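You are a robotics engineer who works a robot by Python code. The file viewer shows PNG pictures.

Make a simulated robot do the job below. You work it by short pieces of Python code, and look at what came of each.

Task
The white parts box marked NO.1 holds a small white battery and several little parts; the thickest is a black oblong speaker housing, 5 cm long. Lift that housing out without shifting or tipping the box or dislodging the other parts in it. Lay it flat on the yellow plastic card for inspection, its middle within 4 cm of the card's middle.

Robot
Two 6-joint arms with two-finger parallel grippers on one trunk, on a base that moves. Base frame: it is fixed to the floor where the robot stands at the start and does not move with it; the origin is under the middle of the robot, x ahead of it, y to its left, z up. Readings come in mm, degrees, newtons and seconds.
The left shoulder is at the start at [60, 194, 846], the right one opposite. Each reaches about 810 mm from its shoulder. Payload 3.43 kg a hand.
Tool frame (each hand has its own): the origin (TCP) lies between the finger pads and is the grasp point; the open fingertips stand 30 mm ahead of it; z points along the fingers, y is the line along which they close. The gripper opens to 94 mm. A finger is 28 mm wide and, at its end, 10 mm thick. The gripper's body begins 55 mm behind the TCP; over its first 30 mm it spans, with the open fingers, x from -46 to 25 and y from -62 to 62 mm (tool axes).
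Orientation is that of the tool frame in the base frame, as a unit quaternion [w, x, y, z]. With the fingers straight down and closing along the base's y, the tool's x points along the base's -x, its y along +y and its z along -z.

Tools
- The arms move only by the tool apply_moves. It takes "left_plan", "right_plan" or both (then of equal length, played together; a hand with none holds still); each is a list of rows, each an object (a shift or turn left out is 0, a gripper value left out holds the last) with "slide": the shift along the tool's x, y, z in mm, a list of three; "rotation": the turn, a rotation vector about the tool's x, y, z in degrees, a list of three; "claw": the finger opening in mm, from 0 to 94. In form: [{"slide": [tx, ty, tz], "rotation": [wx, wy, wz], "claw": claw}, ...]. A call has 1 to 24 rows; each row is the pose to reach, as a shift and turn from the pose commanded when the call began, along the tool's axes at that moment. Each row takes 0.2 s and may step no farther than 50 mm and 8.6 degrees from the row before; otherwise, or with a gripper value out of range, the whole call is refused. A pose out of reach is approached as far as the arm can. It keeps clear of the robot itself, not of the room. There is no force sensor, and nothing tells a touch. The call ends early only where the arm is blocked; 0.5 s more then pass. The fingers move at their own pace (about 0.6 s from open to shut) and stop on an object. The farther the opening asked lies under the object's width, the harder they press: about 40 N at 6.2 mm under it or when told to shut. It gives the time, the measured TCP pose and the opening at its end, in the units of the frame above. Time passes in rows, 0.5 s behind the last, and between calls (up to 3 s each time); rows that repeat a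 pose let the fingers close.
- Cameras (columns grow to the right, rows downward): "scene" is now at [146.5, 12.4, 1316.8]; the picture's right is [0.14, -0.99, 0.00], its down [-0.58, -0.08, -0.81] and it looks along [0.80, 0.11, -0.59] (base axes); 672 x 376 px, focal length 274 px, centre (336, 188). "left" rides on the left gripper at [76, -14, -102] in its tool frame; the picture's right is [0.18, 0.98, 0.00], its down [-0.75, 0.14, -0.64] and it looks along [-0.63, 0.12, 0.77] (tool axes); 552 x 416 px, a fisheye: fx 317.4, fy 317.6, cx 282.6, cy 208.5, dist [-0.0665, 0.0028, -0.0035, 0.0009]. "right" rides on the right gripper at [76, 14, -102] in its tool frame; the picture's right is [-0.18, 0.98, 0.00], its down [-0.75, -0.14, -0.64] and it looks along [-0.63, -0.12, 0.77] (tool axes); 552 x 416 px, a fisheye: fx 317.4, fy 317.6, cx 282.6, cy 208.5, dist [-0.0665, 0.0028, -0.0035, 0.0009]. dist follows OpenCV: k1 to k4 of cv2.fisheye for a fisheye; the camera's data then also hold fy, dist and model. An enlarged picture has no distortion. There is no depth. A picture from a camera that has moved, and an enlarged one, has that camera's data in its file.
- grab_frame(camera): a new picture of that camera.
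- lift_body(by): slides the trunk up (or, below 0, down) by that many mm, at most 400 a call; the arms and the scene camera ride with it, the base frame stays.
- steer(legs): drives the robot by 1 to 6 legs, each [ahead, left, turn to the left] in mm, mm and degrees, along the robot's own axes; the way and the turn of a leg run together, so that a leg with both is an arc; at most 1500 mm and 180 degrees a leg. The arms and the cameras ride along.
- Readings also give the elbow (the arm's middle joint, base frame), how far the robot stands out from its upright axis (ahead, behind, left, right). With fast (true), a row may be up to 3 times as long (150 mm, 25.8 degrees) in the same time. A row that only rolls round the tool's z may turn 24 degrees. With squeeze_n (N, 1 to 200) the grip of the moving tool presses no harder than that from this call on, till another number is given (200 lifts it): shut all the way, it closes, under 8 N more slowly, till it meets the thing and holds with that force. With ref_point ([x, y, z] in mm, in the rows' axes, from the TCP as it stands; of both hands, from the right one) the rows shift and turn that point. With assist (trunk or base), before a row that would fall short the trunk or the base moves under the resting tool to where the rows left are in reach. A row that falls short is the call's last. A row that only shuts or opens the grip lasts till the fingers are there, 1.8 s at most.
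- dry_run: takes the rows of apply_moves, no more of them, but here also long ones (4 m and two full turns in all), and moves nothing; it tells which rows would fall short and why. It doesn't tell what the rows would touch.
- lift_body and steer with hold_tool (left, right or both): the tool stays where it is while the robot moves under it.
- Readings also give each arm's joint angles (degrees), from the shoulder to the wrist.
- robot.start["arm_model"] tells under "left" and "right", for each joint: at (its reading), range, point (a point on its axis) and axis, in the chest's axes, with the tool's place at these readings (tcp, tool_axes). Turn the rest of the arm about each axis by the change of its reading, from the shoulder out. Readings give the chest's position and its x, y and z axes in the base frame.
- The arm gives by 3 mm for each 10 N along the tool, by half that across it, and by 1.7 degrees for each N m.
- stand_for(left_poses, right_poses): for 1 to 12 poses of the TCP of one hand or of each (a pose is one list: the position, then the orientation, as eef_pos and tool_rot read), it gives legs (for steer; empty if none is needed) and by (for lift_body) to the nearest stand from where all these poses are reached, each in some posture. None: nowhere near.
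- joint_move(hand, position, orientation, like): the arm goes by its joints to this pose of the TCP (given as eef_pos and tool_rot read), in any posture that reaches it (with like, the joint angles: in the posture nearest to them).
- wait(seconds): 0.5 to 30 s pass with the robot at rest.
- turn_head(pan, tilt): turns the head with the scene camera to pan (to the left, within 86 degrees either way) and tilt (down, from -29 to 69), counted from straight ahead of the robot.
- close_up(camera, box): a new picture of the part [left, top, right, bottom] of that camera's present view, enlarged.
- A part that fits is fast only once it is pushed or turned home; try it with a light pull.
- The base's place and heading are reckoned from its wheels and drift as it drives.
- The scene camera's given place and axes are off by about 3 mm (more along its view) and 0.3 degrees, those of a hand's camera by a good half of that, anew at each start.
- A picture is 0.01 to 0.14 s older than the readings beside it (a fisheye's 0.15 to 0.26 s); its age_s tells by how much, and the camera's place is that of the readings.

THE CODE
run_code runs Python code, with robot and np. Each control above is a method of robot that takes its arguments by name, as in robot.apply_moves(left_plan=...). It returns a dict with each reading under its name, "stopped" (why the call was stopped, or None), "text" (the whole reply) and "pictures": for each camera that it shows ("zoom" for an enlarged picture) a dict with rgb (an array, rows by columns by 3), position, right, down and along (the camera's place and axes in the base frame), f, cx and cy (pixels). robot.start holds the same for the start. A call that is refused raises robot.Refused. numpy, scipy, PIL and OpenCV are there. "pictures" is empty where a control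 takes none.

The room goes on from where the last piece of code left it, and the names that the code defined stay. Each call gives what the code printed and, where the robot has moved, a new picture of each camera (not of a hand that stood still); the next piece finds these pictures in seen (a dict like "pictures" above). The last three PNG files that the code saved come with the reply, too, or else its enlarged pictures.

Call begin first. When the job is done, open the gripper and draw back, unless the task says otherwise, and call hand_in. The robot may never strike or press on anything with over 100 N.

Request:
begin()

```text
The code runs in /workdir/runs/start0.
t: 0.0
left_eef_pos: [346.7, 235.9, 1027.0]
left_tool_rot: [0.001, 0.001, 1.0, 0.001]
left_grip_width: 93.8
left_joint angles: [-18.1, -2.0, 0.0, 87.5, -19.4, 100.4, 15.5]
left_elbow: [80.2, 295.3, 1147.7]
right_eef_pos: [407.9, -97.6, 1001.1]
right_tool_rot: [-0.001, 0.0, 1.0, 0.0]
right_grip_width: 93.8
right_joint angles: [-31.6, 16.6, 0.0, 78.3, -17.1, 95.6, 31.5]
right_elbow: [166.2, -235.3, 1145.0]
trunk travel left (down, up): [-275.0, 315.0]
robot x, y, heading: [1.7, -2.5, 0.3]
stands out: [457.0, 313.0, 365.0, 355.0]
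chest position: [-0.9, -0.7, 846.3]
chest axes: [[1.0, 0.0, 0.0], [0.0, 1.0, 0.0], [0.0, 0.0, 1.0]]
head pan, tilt: [8.2, 36.2]
at 0 s; pictures: scene, right, left
```

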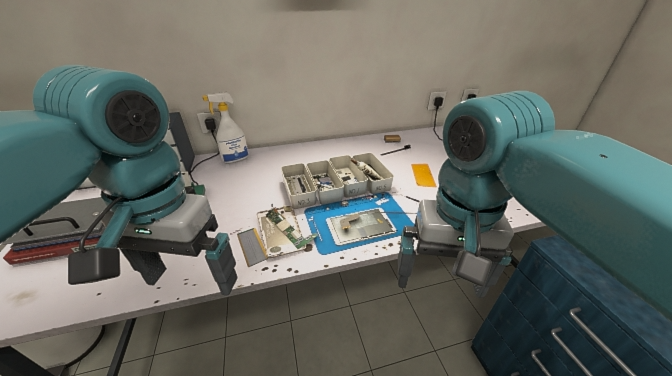

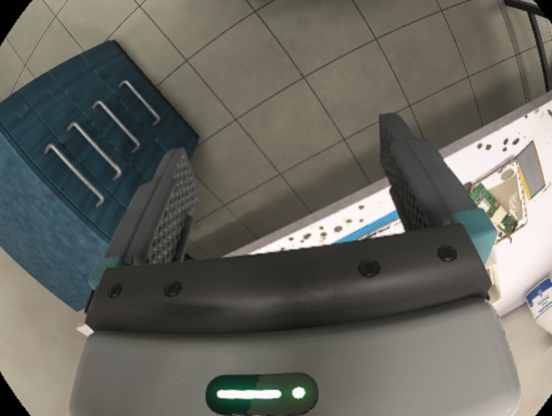

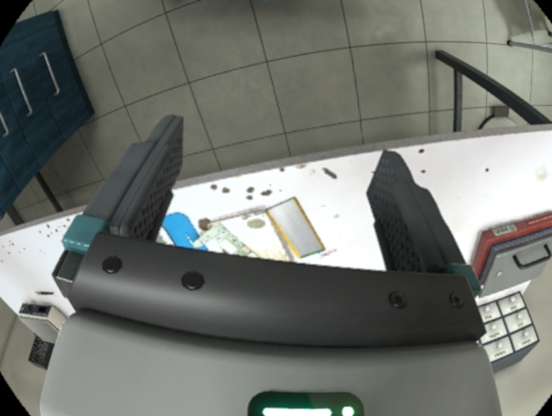

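```python
from PIL import Image
import json
print(robot.start.keys())
print({k:v for k,v in robot.start['pictures']['scene'].items() if k!='rgb'})
print(robot.start['arm_model'])
z=robot.close_up(camera='scene',box=[270,135,446,235])
print(z['text'])
Image.fromarray(z['pictures']['zoom']['rgb']).save('z1.png')
z=robot.close_up(camera='scene',box=[320,145,410,205])
Image.fromarray(z['pictures']['zoom']['rgb']).save('z2.png')
print({k:v for k,v in z['pictures']['zoom'].items() if k!='rgb'},z['pictures']['zoom']['rgb'].shape)
```

```text
dict_keys(['stopped', 'text', 't', 'left_eef_pos', 'left_tool_rot', 'left_grip_width', 'left_joint angles', 'left_elbow', 'right_eef_pos', 'right_tool_rot', 'right_grip_width', 'right_joint angles', 'right_elbow', 'trunk travel left (down, up)', 'robot x, y, heading', 'stands out', 'chest position', 'chest axes', 'head pan, tilt', 'pictures', 'arm_model'])
{'position': array([ 146.5,   12.4, 1316.8]), 'right': array([ 0.1418, -0.9899,  0.    ]), 'down': array([-0.5847, -0.0838, -0.8069]), 'along': array([ 0.7987,  0.1144, -0.5907]), 'f': 274.0, 'cx': 336.0, 'cy': 188.0, 'age_s': 0.028}
{'left': {'at': [-18.08, -2.03, 0.0, 87.48, -19.35, 100.4, 15.53], 'range': [[-129.0, 129.0], [-84.0, 118.0], [0.0, 0.0], [2.0, 147.0], [-164.0, 164.0], [-115.0, 115.0], [-172.0, 172.0]], 'point': [[60.0, 140.8, -146.8], [60.0, 194.4, 0.0], [56.8, 228.1, 89.4], [82.6, 297.1, 302.8], [165.3, 286.1, 351.5], [346.6, 235.7, 386.0], [346.6, 235.7, 316.0]], 'axis': [[0.0, 0.3429, 0.9394], [0.3103, 0.893, -0.326], [0.0, 0.0, 0.0], [0.3103, 0.893, -0.326], [-0.9477, 0.2634, -0.1805], [0.2679, 0.9635, 0.0], [0.0, 0.0, 1.0]], 'slides': [False, False, False, False, False, False, False], 'tcp': [346.6, 235.7, 181.0], 'tool_axes': [[-1.0, 0.0001, 0.0], [0.0001, 1.0, 0.0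], [0.0, 0.0, -1.0]]}, 'right': {'at': [-31.62, 16.61, 0.0, 78.34, -17.05, 95.64, 31.51], 'range': [[-129.0, 129.0], [-84.0, 118.0], [0.0, 0.0], [2.0, 147.0], [-164.0, 164.0], [-115.0, 115.0], [-172.0, 172.0]], 'point': [[60.0, -140.8, -146.8], [60.0, -194.4, 0.0], [83.3, -212.3, 91.0], [166.1, -234.3, 299.8], [245.1, -197.9, 341.9], [407.4, -98.4, 360.7], [407.4, -98.3, 290.7]], 'axis': [[0.0, 0.3429, -0.9394], [-0.5243, 0.7999, 0.292], [0.0, 0.0, 0.0], [-0.5243, 0.7999, 0.292], [0.8484, 0.5202, 0.0982], [-0.5228, 0.8525, 0.0002], [-0.0001, 0.0002, -1.0]], 'slides': [False, False, False, False, False, False, False], 'tcp': [407.4, -98.3, 155.7], 'tool_axes': [[-1.0, -0.0001, 0.0001], [-0.0001, 1.0, 0.0001], [-0.0001, 0.0002, -1.0]]}}
3.76 times; it has an f, cx and cy of its own
{'position': array([ 146.5,   12.4, 1316.8]), 'right': array([ 0.1418, -0.9899,  0.    ]), 'down': array([-0.5847, -0.0838, -0.8069]), 'along': array([ 0.7987,  0.1144, -0.5907]), 'f': 1717.3, 'cx': 154.3, 'cy': 269.5, 'age_s': 0.028} (376, 672, 3)
at 0 s; pictures: z1.png, z2.png
```

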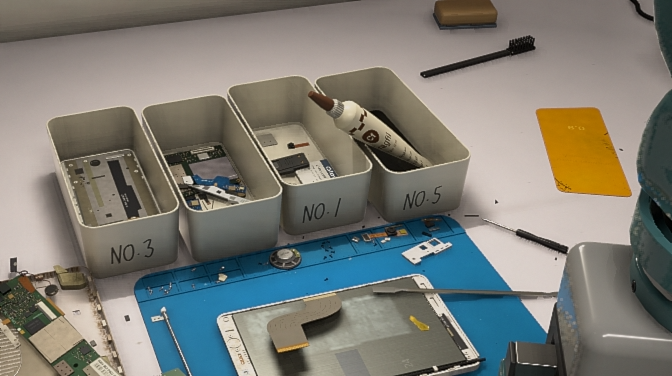

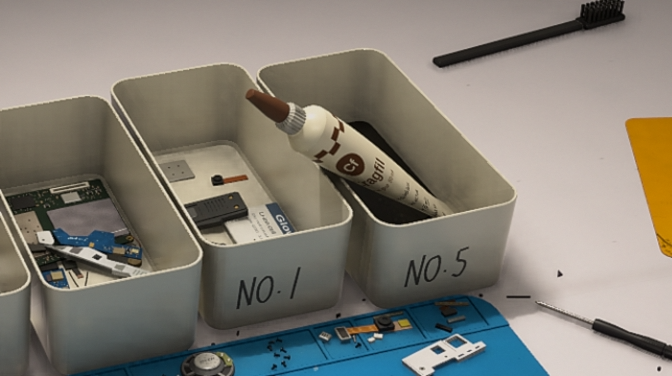

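```python
import cv2
from scipy.spatial.transform import Rotation as R
def ray(p,u,v):
    if 'dist' in p and p.get('dist') is not None:
        K=np.array([[p['f'],0,p['cx']],[0,p.get('fy',p['f']),p['cy']],[0,0,1.]])
        xy=cv2.fisheye.undistortPoints(np.array([[[u,v]]],float),K,np.array(p['dist'],float))[0,0]
    else:
        xy=[(u-p['cx'])/p['f'],(v-p['cy'])/p['f']]
    d=np.array(p['right'])*xy[0]+np.array(p['down'])*xy[1]+np.array(p['along'])
    return np.array(p['position'],float),d/np.linalg.norm(d)
def onz(p,u,v,z):
    o,d=ray(p,u,v); return o+d*(z-o[2])/d[2]
def proj(p,X):
    X=np.atleast_2d(np.array(X,float))-np.array(p['position'])
    c=np.stack([X@np.array(p['right']),X@np.array(p['down']),X@np.array(p['along'])],1)
    if 'dist' in p and p.get('dist') is not None:
        r=np.hypot(c[:,0],c[:,1]);th=np.arctan2(r,c[:,2]);k=p['dist']
        td=th*(1+k[0]*th**2+k[1]*th**4+k[2]*th**6+k[3]*th**8)
        s=td/np.maximum(r,1e-9)
        return np.stack([p['f']*c[:,0]*s+p['cx'],p.get('fy',p['f'])*c[:,1]*s+p['cy']],1)
    return np.stack([p['f']*c[:,0]/c[:,2]+p['cx'],p['f']*c[:,1]/c[:,2]+p['cy']],1)
def tri(obs):
    A=np.zeros((3,3));b=np.zeros(3);rs=[ray(*o) for o in obs]
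    for o,d in rs:
        M=np.eye(3)-np.outer(d,d);A+=M;b+=M@o
    X=np.linalg.solve(A,b)
    return X,[round(float(np.linalg.norm(np.cross(X-o,d))),1) for o,d in rs]
def save(p,name,s=1):
    im=Image.fromarray(p['rgb'] if isinstance(p,dict) else p)
    if s!=1: im=im.resize((int(im.width*s),int(im.height*s)),Image.LANCZOS)
    im.save(name)
def meta(p): return {k:v for k,v in p.items() if k!='rgb'}
P0=robot.start['pictures']
print(meta(P0['left']))
zs=robot.close_up(camera='scene',box=[220,190,340,280])['pictures']['zoom']
zl=robot.close_up(camera='left',box=[180,170,360,280])['pictures']['zoom']
print(meta(zl))
save(zs,'a.png');save(zl,'b.png')
```

```text
{'position': array([ 269.8,  222.5, 1130.1]), 'right': array([-1.847e-01,  9.828e-01,  1.000e-04]), 'down': array([0.7539, 0.1417, 0.6415]), 'along': array([ 0.6305,  0.1185, -0.7671]), 'f': 317.4, 'cx': 282.6, 'cy': 208.5, 'fy': 317.6, 'dist': array([-0.0665,  0.0028, -0.0035,  0.0009]), 'model': 'fisheye', 'age_s': 0.223}
{'position': array([ 269.8,  222.5, 1130.1]), 'right': array([-1.847e-01,  9.828e-01,  1.000e-04]), 'down': array([0.7539, 0.1417, 0.6415]), 'along': array([ 0.6305,  0.1185, -0.7671]), 'f': 920.0, 'cx': 317.1, 'cy': 223.8, 'age_s': 0.223}
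at 0 s; pictures: a.png, b.png
```

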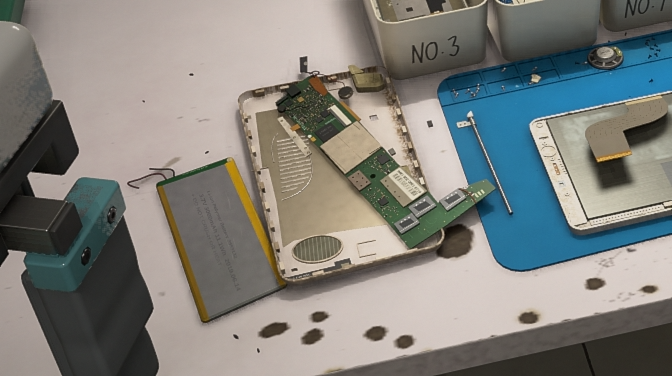

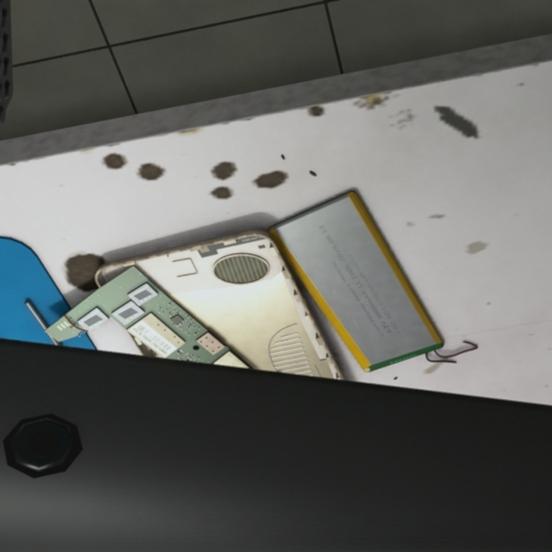

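```python
for a,b in [((273,330),(270,180)),((319,317),(221,193)),((311,336),(224,170)),((375,333),(151,171)),((404,342),(114,161))]:
    print(tri([(zs,*a),(zl,*b)]))
```

```text
(array([555.00896332, 251.40945236, 747.7451585 ]), [3.5, 3.5])
(array([568.74287477, 227.41370631, 746.98657734]), [3.5, 3.5])
(array([553.77418489, 227.30216988, 747.43224077]), [3.1, 3.1])
(array([562.10732941, 190.33221838, 746.38633248]), [3.1, 3.1])
(array([558.38505203, 171.34216399, 746.87496366]), [3.5, 3.5])
at 0 s; pictures: none, as the robot has not moved
```

```python
np.set_printoptions(precision=1,suppress=True)
z1=robot.close_up(camera='scene',box=[270,135,446,235])['pictures']['zoom']
z2=robot.close_up(camera='scene',box=[320,145,410,205])['pictures']['zoom']
ZT=748
print('card',[onz(z1,u,v,ZT) for u,v in [(536,109),(598,107),(633,197),(559,191)]])
print('box base front',[onz(z2,u,v,ZT) for u,v in [(207,326),(335,305)]])
for h in (55,65,75):
    print(h,[onz(z2,u,v,ZT+h) for u,v in [(110,84),(245,60),(355,218),(205,252)]])
print('housing',[onz(z2,u,v,ZT+8) for u,v in [(187,213),(245,201)]])
print('table edge',[onz(P0['scene'],u,v,ZT) for u,v in [(0,340),(200,296),(400,252),(540,222)]])
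```

```text
card [array([1118.8, -151.5,  748. ]), array([1132.3, -217.2,  748. ]), array([ 969.7, -229.2,  748. ]), array([ 969.7, -161.5,  748. ])]
box base front [array([868.8,  87.3, 748. ]), array([897.1,  20.4, 748. ])]
55 [array([1022.2,  164.4,  803. ]), array([1062.4,   87.9,  803. ]), array([901.8,  13.5, 803. ]), array([860. ,  88.3, 803. ])]
65 [array([1005.1,  161.5,  813. ]), array([1044.6,   86.4,  813. ]), array([887.1,  13.5, 813. ]), array([846.1,  86.8, 813. ])]
75 [array([988.1, 158.5, 823. ]), array([1026.8,   85. ,  823. ]), array([872.4,  13.5, 823. ]), array([832.2,  85.3, 823. ])]
housing [array([962.3, 110.1, 756. ]), array([979.4,  78.1, 756. ])]
table edge [array([311.1, 714.6, 748. ]), array([458.1, 370.9, 748. ]), array([654. , -87.2, 748. ]), array([ 831.3, -508.8,  748. ])]
at 0 s; pictures: 006_zoom.png, 007_zoom.png
```

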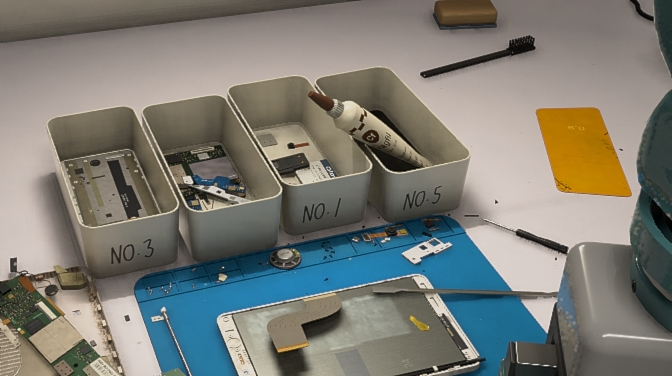

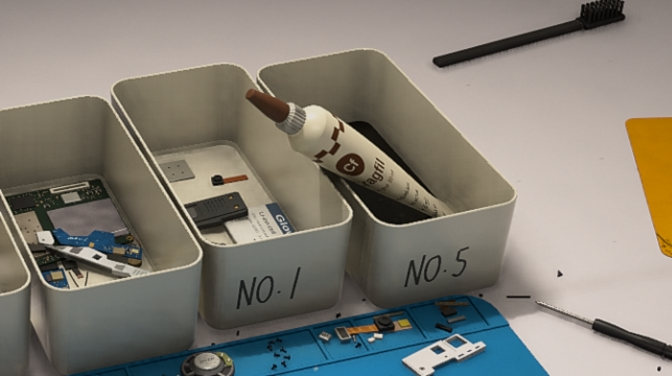

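```python
print('cab floor corner',onz(P0['scene'],472,347,0))
r=robot.turn_head(pan=-20,tilt=62);s1=r['pictures'].get('scene') or robot.grab_frame(camera='scene')['pictures']['scene']
save(s1,'a.png',1.5)
r=robot.turn_head(pan=20,tilt=69);s2=r['pictures'].get('scene') or robot.grab_frame(camera='scene')['pictures']['scene']
save(s2,'b.png',1.5)
print(r['text'])
print(meta(s1),meta(s2))
```

```text
cab floor corner [ 805.3 -516.8    0. ]
t: 2.8
left_eef_pos: [346.7, 235.9, 1027.0]
left_tool_rot: [0.001, 0.001, 1.0, 0.001]
left_grip_width: 93.8
left_joint angles: [-18.1, -2.0, 0.0, 87.5, -19.4, 100.4, 15.5]
left_elbow: [80.2, 295.3, 1147.7]
right_eef_pos: [407.9, -97.6, 1001.1]
right_tool_rot: [-0.001, 0.0, 1.0, 0.0]
right_grip_width: 93.8
right_joint angles: [-31.6, 16.6, 0.0, 78.3, -17.0, 95.6, 31.5]
right_elbow: [166.2, -235.3, 1145.0]
trunk travel left (down, up): [-275.0, 315.0]
robot x, y, heading: [1.7, -2.5, 0.3]
stands out: [457.0, 313.0, 365.0, 355.0]
chest position: [-0.9, -0.7, 846.3]
chest axes: [[1.0, 0.0, 0.0], [0.0, 1.0, 0.0], [0.0, 0.0, 1.0]]
head pan, tilt: [20.1, 68.7]
{'position': array([ 120.5,  -21.9, 1282. ]), 'right': array([-0.3, -0.9,  0. ]), 'down': array([-0.8,  0.3, -0.5]), 'along': array([ 0.4, -0.2, -0.9]), 'f': 274.0, 'cx': 336.0, 'cy': 188.0, 'age_s': 0.032} {'position': array([ 112.6,   19.3, 1275. ]), 'right': array([ 0.3, -0.9,  0. ]), 'down': array([-0.9, -0.3, -0.4]), 'along': array([ 0.3,  0.1, -0.9]), 'f': 274.0, 'cx': 336.0, 'cy': 188.0, 'age_s': 0.042}
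at 3 s; pictures: scene, a.png, b.png
```

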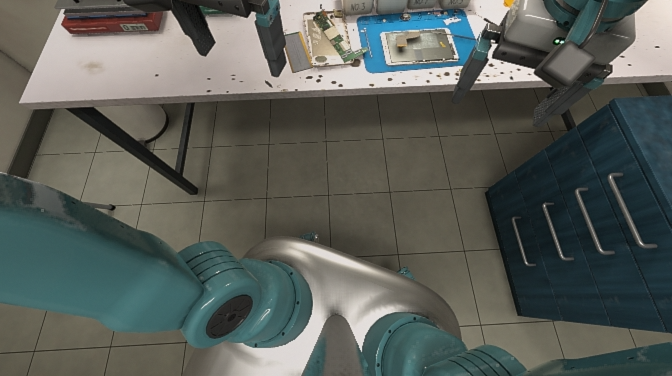

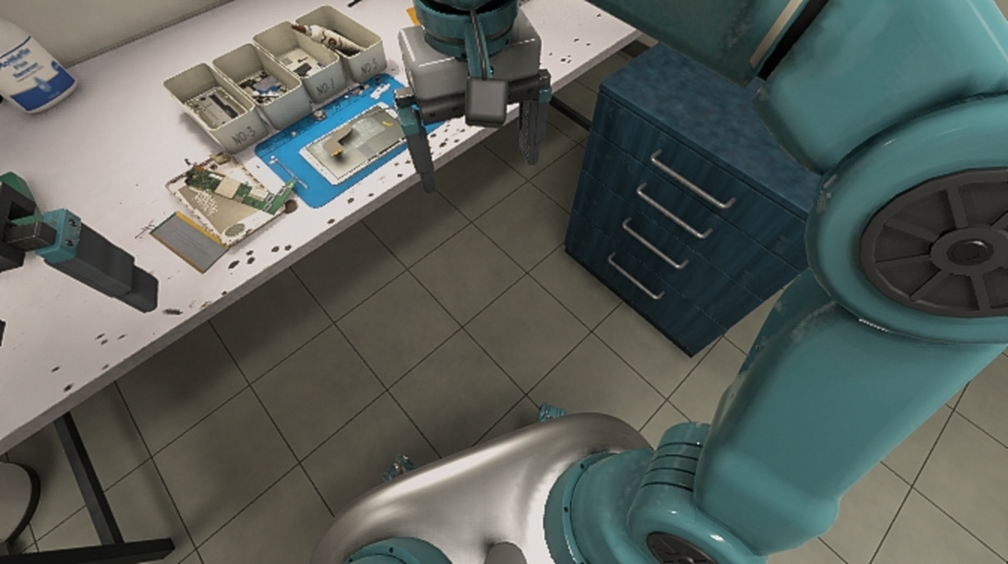

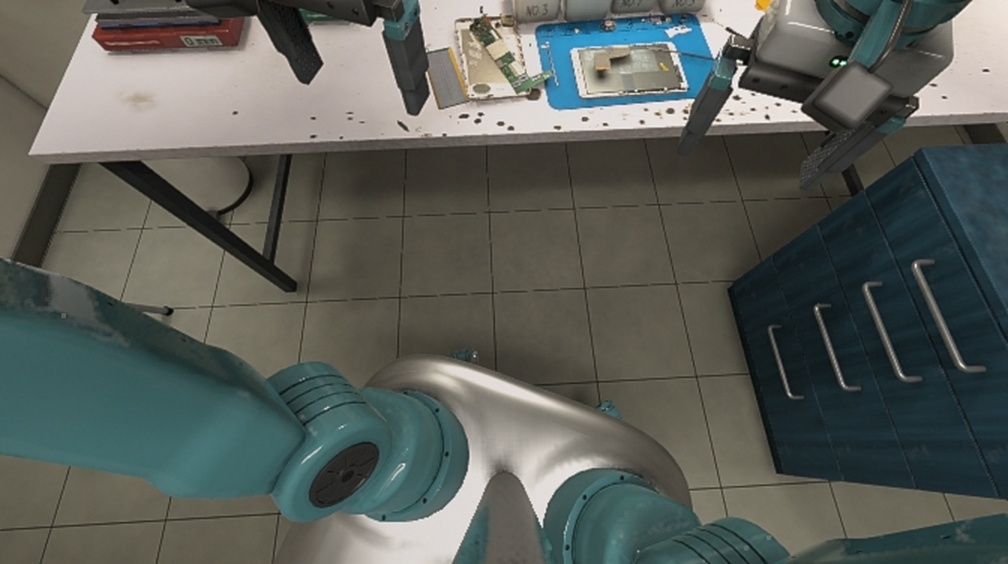

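```python
np.set_printoptions(precision=3,suppress=True)
e=[onz(s2,u,v,ZT) for u,v in [(22,103),(200,95),(450,84),(620,76)]]
print(e)
d=e[0]-e[2];ang=np.degrees(np.arctan2(-d[0],d[1]));print(ang)
A=np.radians(ang);N=np.array([np.cos(A),np.sin(A),0]);L=np.array([-np.sin(A),np.cos(A),0])
def nl(X): return np.array([X@N,X@L,X[2]]).round(0)
print('edge',[nl(x) for x in e])
print('cab',nl(onz(s2,486,192,0)),nl(onz(s2,518,315,0)),nl(onz(s1,566/1.5,249/1.5,0)),nl(onz(s1,692/1.5,357/1.5,0)))
print('cab top',tri([(s2,612,99),(s1,600/1.5,86/1.5),(P0['scene'],532,241)]))
print('leg',nl(onz(s2,194,192,0)))
print('base front',nl(onz(s2,280,237,300)),onz(s2,280,237,300),onz(s2,400,270,300),onz(s2,455,320,300))
print('housing',nl(np.array([970,94,750])),'card',nl(np.array([1047,-190,748])))
```

```text
[array([253.541, 855.939, 748.   ]), array([417.471, 475.262, 748.   ]), array([654.395, -76.721, 748.   ]), array([ 822.278, -463.815,  748.   ])]
23.257865099117566
edge [array([571., 686., 748.]), array([571., 272., 748.]), array([ 571., -329.,  748.]), array([ 572., -751.,  748.])]
cab [ 545. -797.    0.] [ -11. -791.    0.] [ 543. -795.    0.] [ -15. -788.    0.]
cab top (array([ 781.641, -477.65 ,  711.761]), [2.6, 4.0, 3.2])
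leg [625. 651.   0.]
base front [314. 162. 300.] [224.534 273.109 300.   ] [ 261.999 -159.143  300.   ] [ 173.091 -365.981  300.   ]
housing [ 928. -297.  750.] card [ 887. -588.  748.]
at 3 s; pictures: none, as the robot has not moved
```

```python
np.set_printoptions(precision=1,suppress=True)
r=robot.lift_body(by=150);print(r['stopped'])
r=robot.steer(legs=[[0,0,23.0],[280,-220,0]]);print(r['text'])
r=robot.turn_head(pan=-5,tilt=55)
```

```text
None
t: 12.8
left_eef_pos: [568.4, 266.1, 1177.0]
left_tool_rot: [0.0, -0.205, 0.979, 0.0]
left_grip_width: 93.8
left_joint angles: [-18.2, -2.0, 0.0, 87.2, -19.4, 100.6, 15.6]
left_elbow: [303.3, 215.4, 1297.3]
right_eef_pos: [759.2, -15.7, 1151.8]
right_tool_rot: [0.0, -0.204, 0.979, 0.0]
right_grip_width: 93.8
right_joint angles: [-31.7, 16.7, 0.0, 78.0, -17.1, 95.9, 31.5]
right_elbow: [593.3, -237.3, 1295.4]
trunk travel left (down, up): [-424.0, 166.0]
robot x, y, heading: [349.5, -88.6, 23.5]
stands out: [457.0, 307.0, 365.0, 356.0]
chest position: [346.2, -88.9, 994.3]
chest axes: [[0.9161, 0.401, -0.0001], [-0.401, 0.9161, 0.0003], [0.0002, -0.0002, 1.0]]
head pan, tilt: [20.1, 68.7]
at 14 s; pictures: scene, right, left
```

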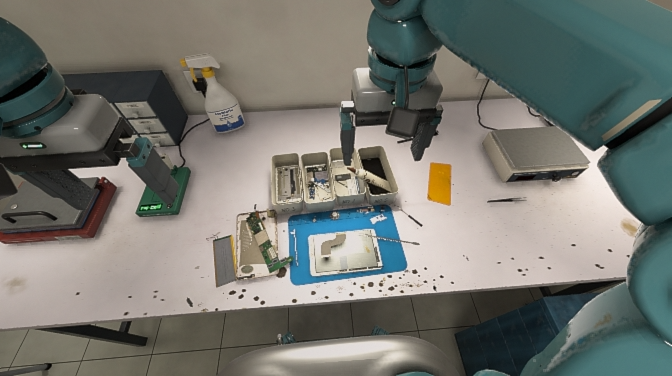

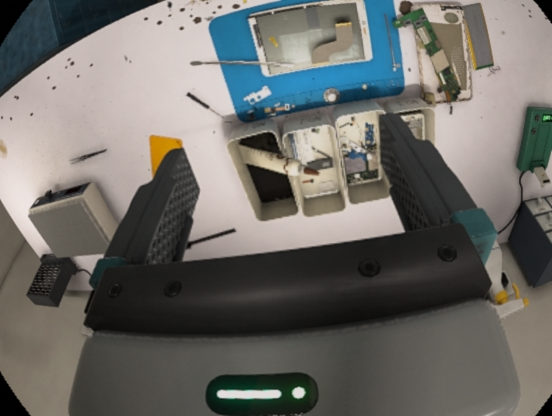

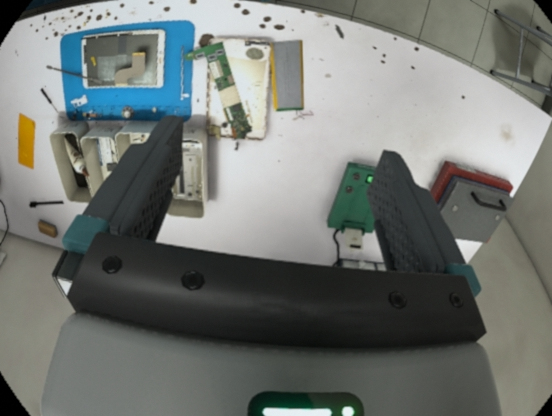

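```python
S1=seen
zs1=robot.close_up(camera='scene',box=[305,135,415,210])['pictures']['zoom']
zr1=robot.close_up(camera='right',box=[235,110,355,225])['pictures']['zoom']
save(zs1,'a.png',1.6);save(zr1,'b.png',1.6)
print(meta(zs1),meta(zr1))
```

```text
{'position': array([ 469.1,  -42. , 1438.9]), 'right': array([ 0.3, -0.9, -0. ]), 'down': array([-0.8, -0.3, -0.6]), 'along': array([ 0.5,  0.2, -0.8]), 'f': 1373.8, 'cx': 215.7, 'cy': 265.7, 'age_s': 0.022} {'position': array([ 681.3,  -33.5, 1255.3]), 'right': array([-0.2,  1. ,  0. ]), 'down': array([0.7, 0.2, 0.6]), 'along': array([ 0.6,  0.1, -0.8]), 'f': 1379.0, 'cx': 217.3, 'cy': 466.7, 'age_s': 0.228}
at 14 s; pictures: a.png, b.png
```

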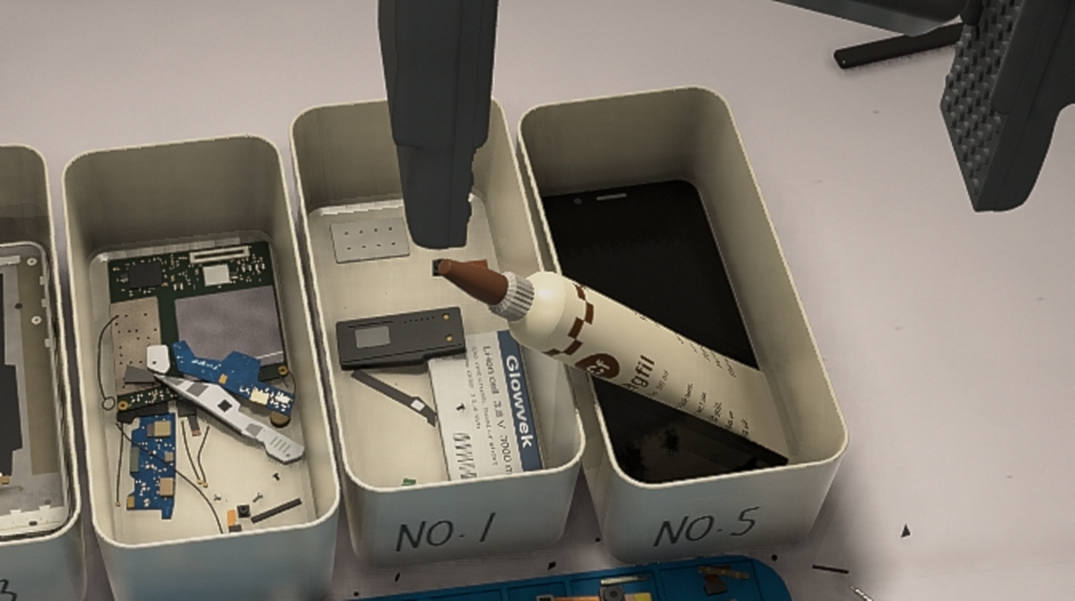

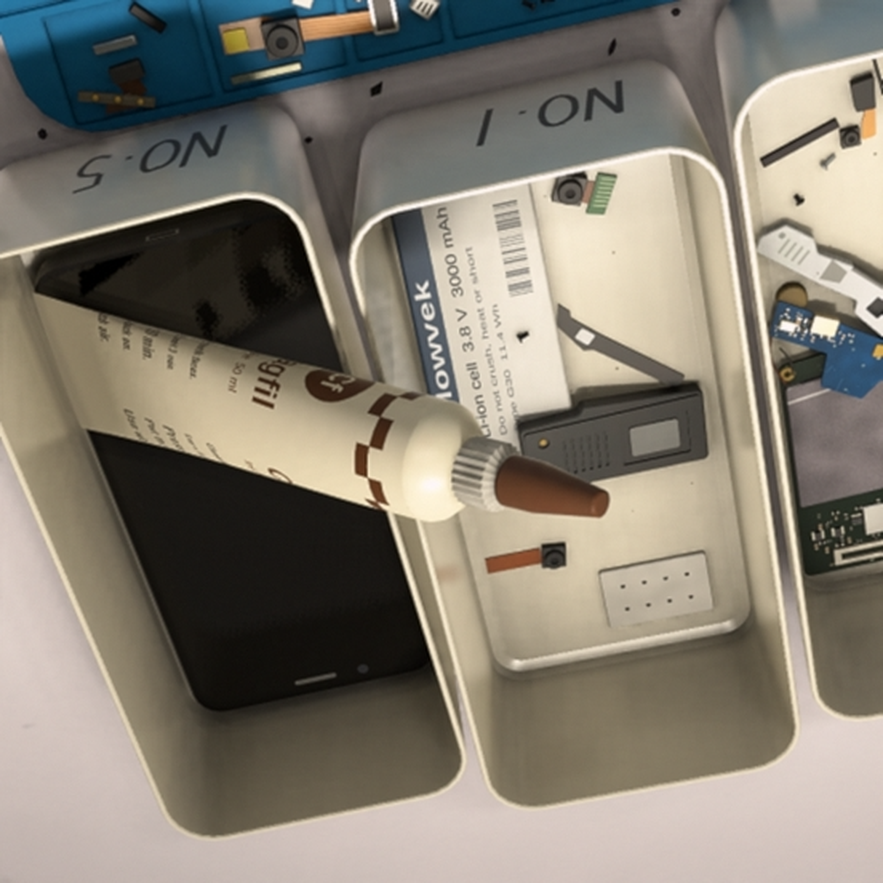

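```python
def T(name,a,b):
    X,e=tri([(zs1,a[0]/1.6,a[1]/1.6),(zr1,b[0]/1.6,b[1]/1.6)]);print(name,X,'nl',np.array([X@N,X@L,X[2]]),e);return X
T('tip',(443,266),(600,502))
T('cap',(520,297),(478,472))
T('brass1',(447,343),(543,442))
T('h far-left',(336,322),(707,457))
T('h near-left',(339,364),(700,383))
T('h window',(372,336),(654,437))
T('cam',(438,267),(553,555))
T('shield',(370,238),(657,589))
T('screw',(461,407),(523,335))
T('strip sq',(418,405),(585,336))
T('rim FL',(297,118),(785,752))
T('rim NL',(360,483),(712,168))
T('rim NR',(577,455),(358,232))
```

```text
tip [921.1  76.8 865. ] nl [ 876.5 -293.2  865. ] [0.6, 0.6]
cap [927.1  51.6 852.2] nl [ 872.1 -318.7  852.2] [1.5, 1.5]
brass1 [980.5  89.6 743.2] nl [ 936.2 -304.8  743.2] [1.5, 1.5]
h far-left [970.4 132.3 751.1] nl [ 943.8 -261.7  751.1] [1.1, 1.1]
h near-left [947.8 122.7 755. ] nl [ 919.3 -261.5  755. ] [0.1, 0.1]
h window [966.7 116.  753.2] nl [ 933.9 -275.1  753.2] [0.9, 0.9]
cam [1016.8  104.   742. ] nl [ 975.2 -306.   742. ] [0.7, 0.7]
shield [1012.9  132.1  754.3] nl [ 982.8 -278.6  754.3] [0.9, 0.9]
screw [945.3  73.4 753.1] nl [ 897.5 -305.8  753.1] [1.2, 1.2]
strip sq [944.7  90.3 747.7] nl [ 903.6 -290.1  747.7] [1.2, 1.2]
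rim FL [1023.5  166.   802.9] nl [1005.9 -251.6  802.9] [1.2, 1.2]
rim NL [868.8  89.9 804. ] nl [ 833.7 -260.4  804. ] [2.6, 2.6]
rim NR [901.   19.7 806.7] nl [ 835.6 -337.7  806.7] [0.5, 0.5]
at 14 s; pictures: none, as the robot has not moved
```

```python
Z=np.array([0,0,1.])
state={}
def upd(r):
    for k,v in r.items():
        if k not in('pictures','text'): state[k]=v
    return r
upd(r)
def pose(h):
    q=state[h+'_tool_rot'];return np.array(state[h+'_eef_pos'],float),R.from_quat([q[1],q[2],q[3],q[0]])
def W(n,l,z): return N*n+L*l+Z*z
def NL(X): X=np.array(X);return np.array([X@N,X@L,X[2]])
def rot(xdir,zdir):
    z=np.array(zdir,float);z/=np.linalg.norm(z);x=np.array(xdir,float);x=x-z*(x@z);x/=np.linalg.norm(x)
    return R.from_matrix(np.stack([x,np.cross(z,x),z],1))
def rows(h,p1,R1,step=35,astep=7,claw=None,hold=0):
    p0,R0=pose(h);dp=R0.inv().apply(p1-p0);rv=(R0.inv()*R1).as_rotvec(degrees=True)
    n=int(max(1,np.ceil(np.linalg.norm(dp)/step),np.ceil(np.linalg.norm(rv)/astep)))
    out=[]
    for i in list(range(1,n+1))+[n]*hold:
        d={'slide':(dp*i/n).tolist(),'rotation':(rv*i/n).tolist()}
        if claw is not None:d['claw']=claw
        out.append(d)
    return out
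def go(h,p1,R1=None,step=35,astep=7,claw=None,hold=0,quiet=False,**kw):
    if R1 is None:R1=pose(h)[1]
    for _ in range(6):
        rw=rows(h,p1,R1,step,astep,claw,hold)
        r=upd(robot.apply_moves(**{h+'_plan':rw[:24]},**kw))
        if r['stopped']: print('STOPPED',r['stopped']);break
        if len(rw)<=24:break
    p,Rr=pose(h)
    if not quiet:print(h,'nl',NL(p),'err',NL(p-p1),'ang %.2f'%np.degrees((Rr.inv()*R1).magnitude()),'grip',state[h+'_grip_width'],'j',state[h+'_joint angles'])
    return r
def dry(h,p1,R1):
    rw=rows(h,p1,R1,200,40);return robot.dry_run(**{h+'_plan':rw})['text']
def pic(c): return robot.grab_frame(camera=c)['pictures'][c]
def zoom(c,box): return robot.close_up(camera=c,box=[int(b) for b in box])['pictures']['zoom']
def zoomat(c,X,half,p=None):
    p=p or pic(c);u,v=proj(p,X)[0];H,Wd=p['rgb'].shape[:2]
    hx=half*(672/376 if c=='scene' else 1)
    u=np.clip(u,hx,Wd-hx);v=np.clip(v,half,H-half)
    return zoom(c,[u-hx,v-half,u+hx,v+half])
print(NL(pose('left')[0]),NL(pose('right')[0]))
# left camera looks towards right & back
Rl=rot(L*0.85+N*0.5,-Z)
print(dry('left',W(650,100,1100),Rl))
r=go('left',W(650,100,1100),Rl)
```

```text
[ 627.2   20.  1177.1] [ 691.2 -314.2 1152. ]
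every row is in reach
left nl [ 650.    99.1 1099.7] err [ 0.  -0.9 -0.3] ang 0.27 grip 93.8 j [1.5, -1.6, 0.0, 95.8, -19.9, 85.6, -121.0]
at 18 s; pictures: scene, left
```

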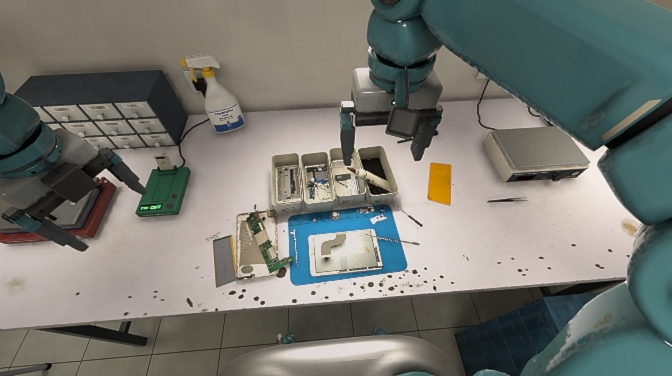

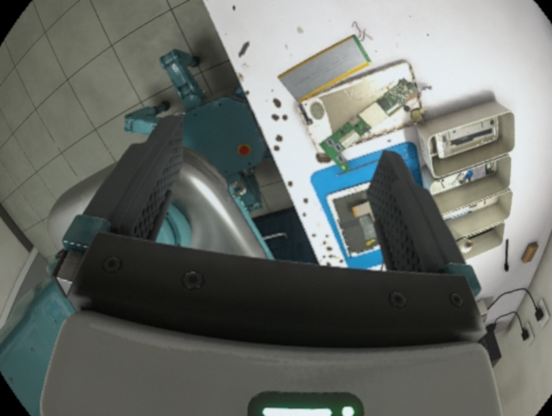

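```python
pl1=seen['left']
print('robot',NL([*state['robot x, y, heading'][:2],0]))
for z in (700,750,800,850,900): print(z,NL(onz(seen['scene'],336,336,z)),NL(onz(pl1,255,228,z)))
Rl=rot(L*0.9+N*0.3-Z*0.35,-Z-L*0.45)
print(dry('left',W(560,140,930),Rl))
r=go('left',W(560,140,930),Rl)
save(seen['left'] if False else r['pictures']['left'],'a.png',2)
```

```text
robot [ 286.3 -219.6    0. ]
700 [ 499.  -230.5  700. ] [ 455.4 -257.   700. ]
750 [ 493.4 -230.   750. ] [ 477.5 -214.3  750. ]
800 [ 487.7 -229.6  800. ] [ 499.6 -171.6  800. ]
850 [ 482.  -229.1  850. ] [ 521.7 -128.8  850. ]
900 [ 476.3 -228.7  900. ] [543.8 -86.1 900. ]
every row is in reach
left nl [563.2 138.9 932.6] err [ 3.2 -1.1  2.6] ang 0.40 grip 93.8 j [40.3, -0.7, 0.0, 122.2, 3.6, 61.0, -149.7]
Traceback (most recent call last):
  File "code11", line 8, in <module>
    save(seen['left'] if False else r['pictures']['left'],'a.png',2)
                                    ~~~~~~~~~~~~~^^^^^^^^
KeyError: 'left'
at 20 s; pictures: scene, left
```

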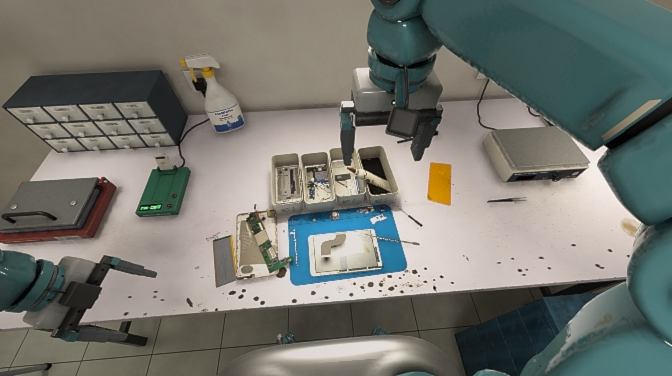

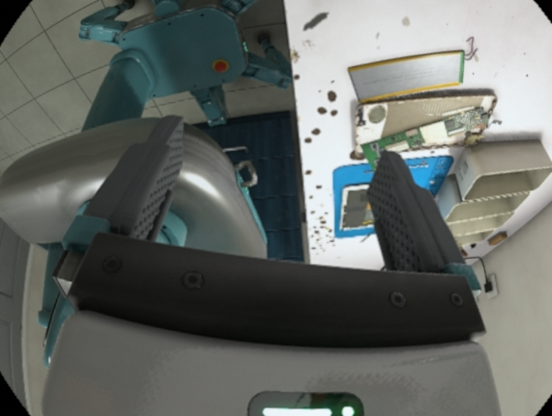

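```python
r=go('left',W(600,80,1080),rot(L*0.85+N*0.5,-Z))
r=upd(robot.steer(legs=[[42,80,0]]));print(r['stopped'],NL([*state['robot x, y, heading'][:2],0]),state['robot x, y, heading'])
RG=rot(-L,-Z)
print(dry('right',W(930,-290,1000),RG))
print(dry('right',W(930,-290,780),RG))
print(dry('right',W(930,-290,1000),rot(L,-Z)))
print(dry('right',W(887,-588,780),RG))
```

```text
left nl [ 597.9   80.4 1077.6] err [-2.1  0.4 -2.4] ang 0.24 grip 93.8 j [-0.6, -10.9, 0.0, 110.8, -20.5, 81.0, -117.0]
None [ 326.  -133.7    0. ] [352.3, 5.9, 23.7]
every row is in reach
every row is in reach
every row is in reach
every row is in reach
at 24 s; pictures: scene, right, left
```

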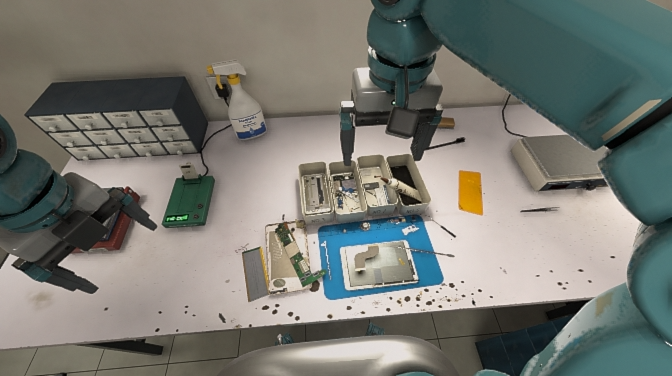

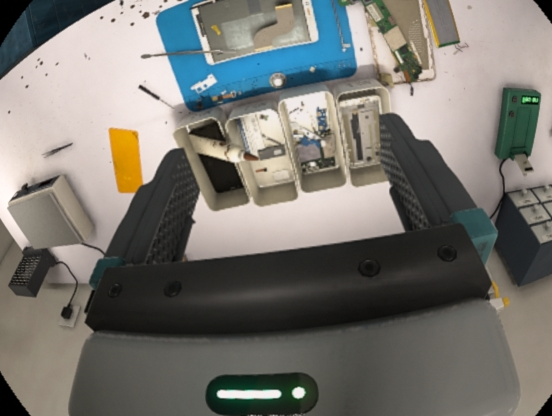

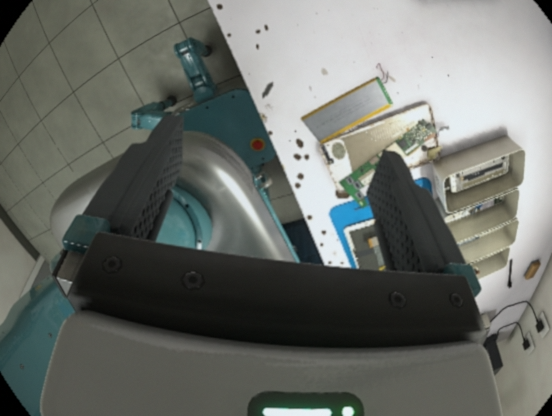

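```python
V={}
HC=W(925,-290,770)
V['s']=zoomat('scene',HC,32)
r=go('right',W(850,-270,960),rot(-N,-Z));V['A']=zoomat('right',HC,62);save(V['A'],'a.png',1.8)
r=go('right',W(930,-290,960),rot(L,-Z));V['B']=zoomat('right',HC,62);save(V['B'],'b.png',1.8)
save(V['s'],'c.png',1.8)
```

```text
right nl [ 854.6 -272.3  957.4] err [ 4.6 -2.3 -2.6] ang 0.31 grip 93.8 j [-12.9, 36.1, 0.0, 81.1, -20.9, 68.9, 21.6]
right nl [ 926.8 -288.   960.7] err [-3.2  2.   0.7] ang 0.36 grip 93.8 j [-9.8, 49.9, 0.0, 53.3, -20.0, 80.6, 104.3]
at 29 s; pictures: scene, right, a.png, b.png, c.png
```

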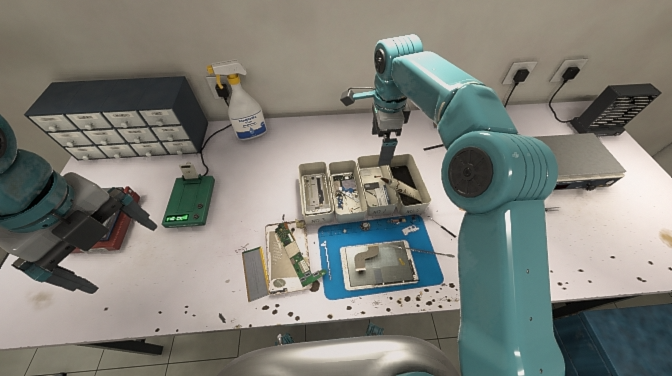

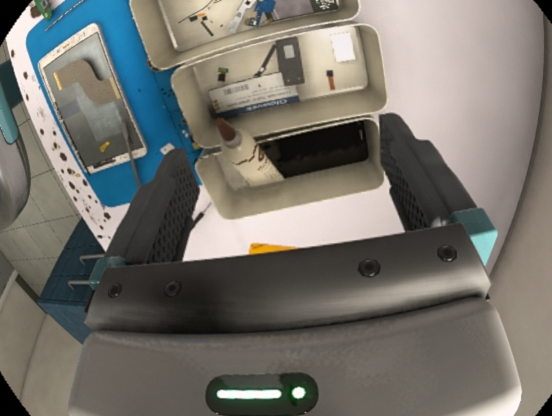

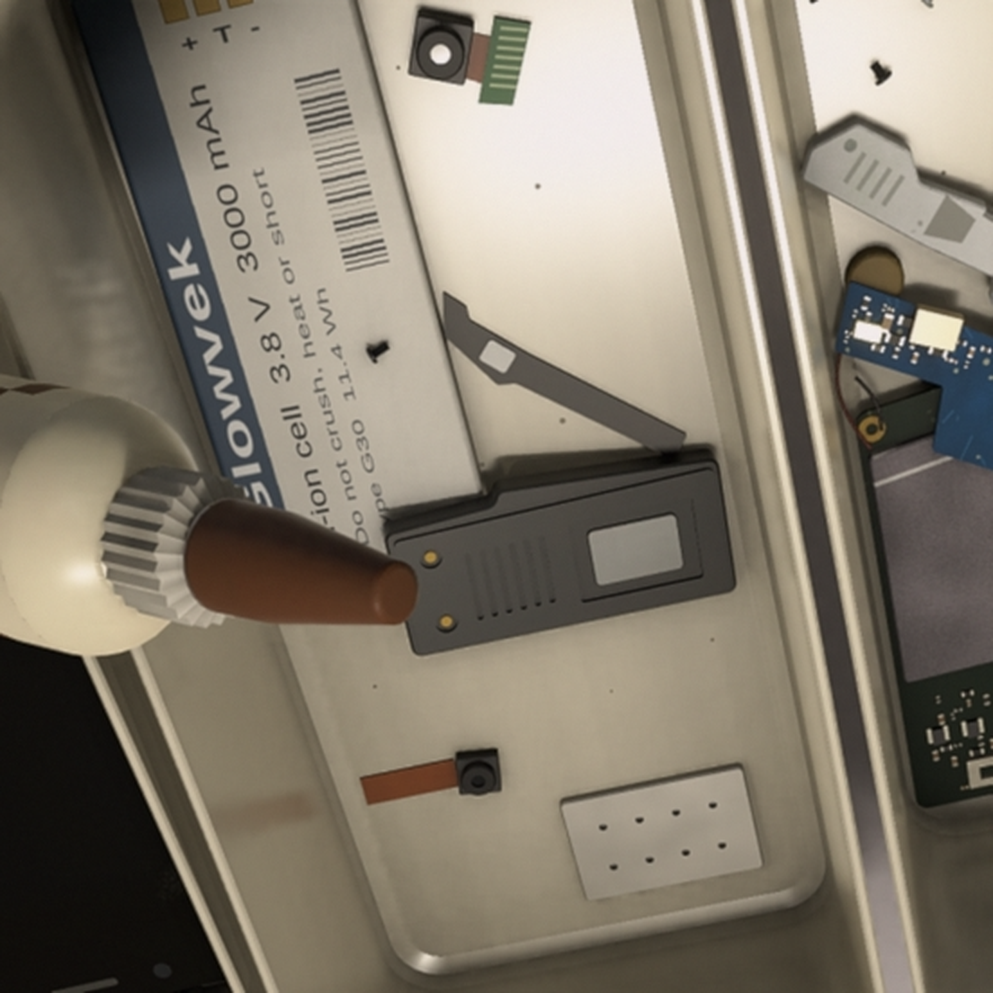

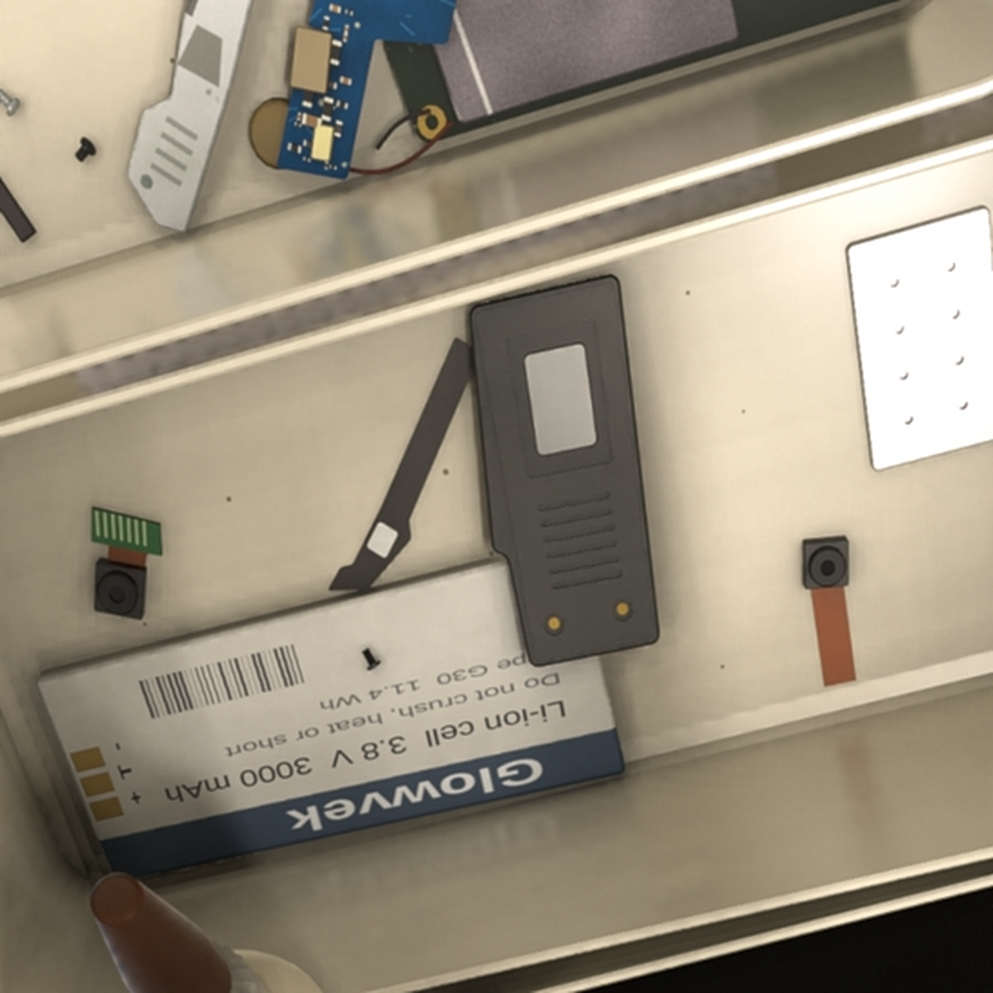

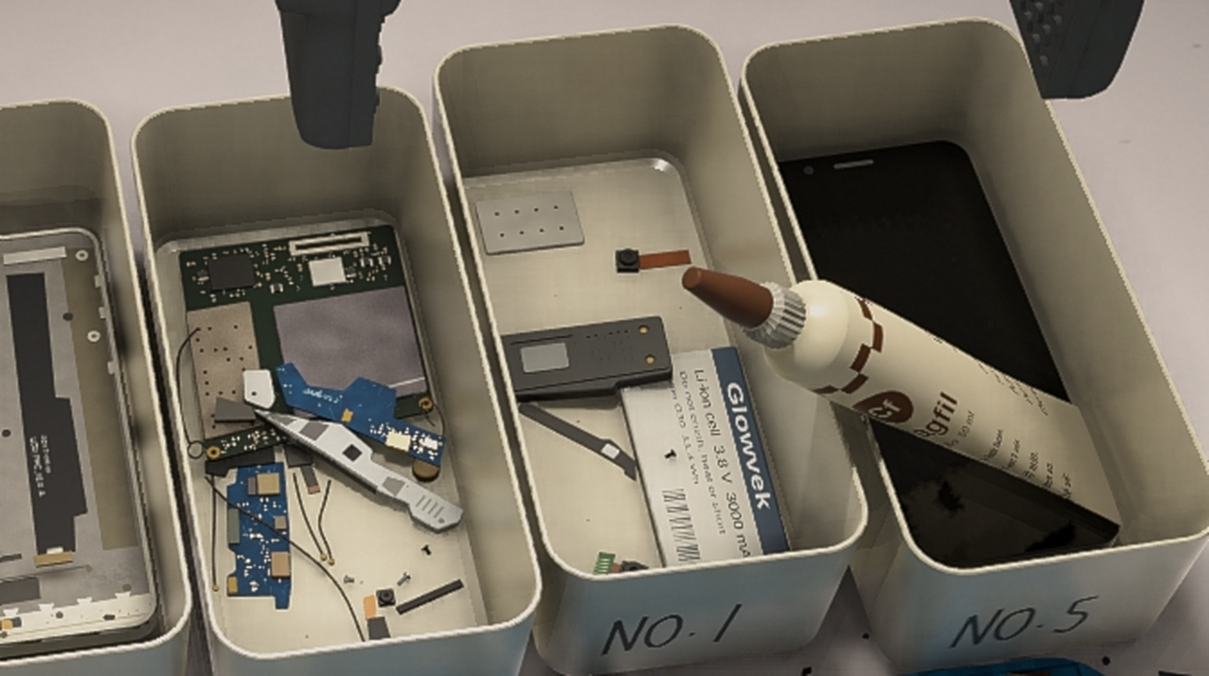

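```python
r=go('right',W(950,-290,960),rot(L*0.5+N*0.87,-Z+N*0.1),hold=1);V['C']=zoomat('right',HC,62);save(V['C'],'a.png',1.8)
r=go('right',W(930,-290,960),rot(L,-Z))
r=go('right',W(930,-290,960),rot(-N,-Z))
r=go('right',W(935,-290,960),RG,hold=1);V['D']=zoomat('right',HC,62);save(V['D'],'b.png',1.8)
```

```text
right nl [ 948.  -290.6  961.1] err [-2.  -0.6  1.1] ang 0.52 grip 93.8 j [-9.6, 50.8, 0.0, 51.5, -21.5, 76.4, 164.3]
right nl [ 931.3 -289.5  958.7] err [ 1.3  0.5 -1.3] ang 0.55 grip 93.8 j [-9.4, 51.2, 0.0, 50.9, -19.8, 81.6, 102.9]
right nl [ 929.9 -291.5  961.3] err [-0.1 -1.5  1.3] ang 0.27 grip 93.8 j [-9.6, 50.7, 0.0, 51.6, -20.3, 81.7, 13.7]
right nl [ 934.9 -290.4  958.5] err [-0.1 -0.4 -1.5] ang 0.16 grip 93.8 j [-9.4, 52.5, 0.0, 48.5, -19.9, 82.9, -77.0]
at 39 s; pictures: scene, right, a.png, b.png
```

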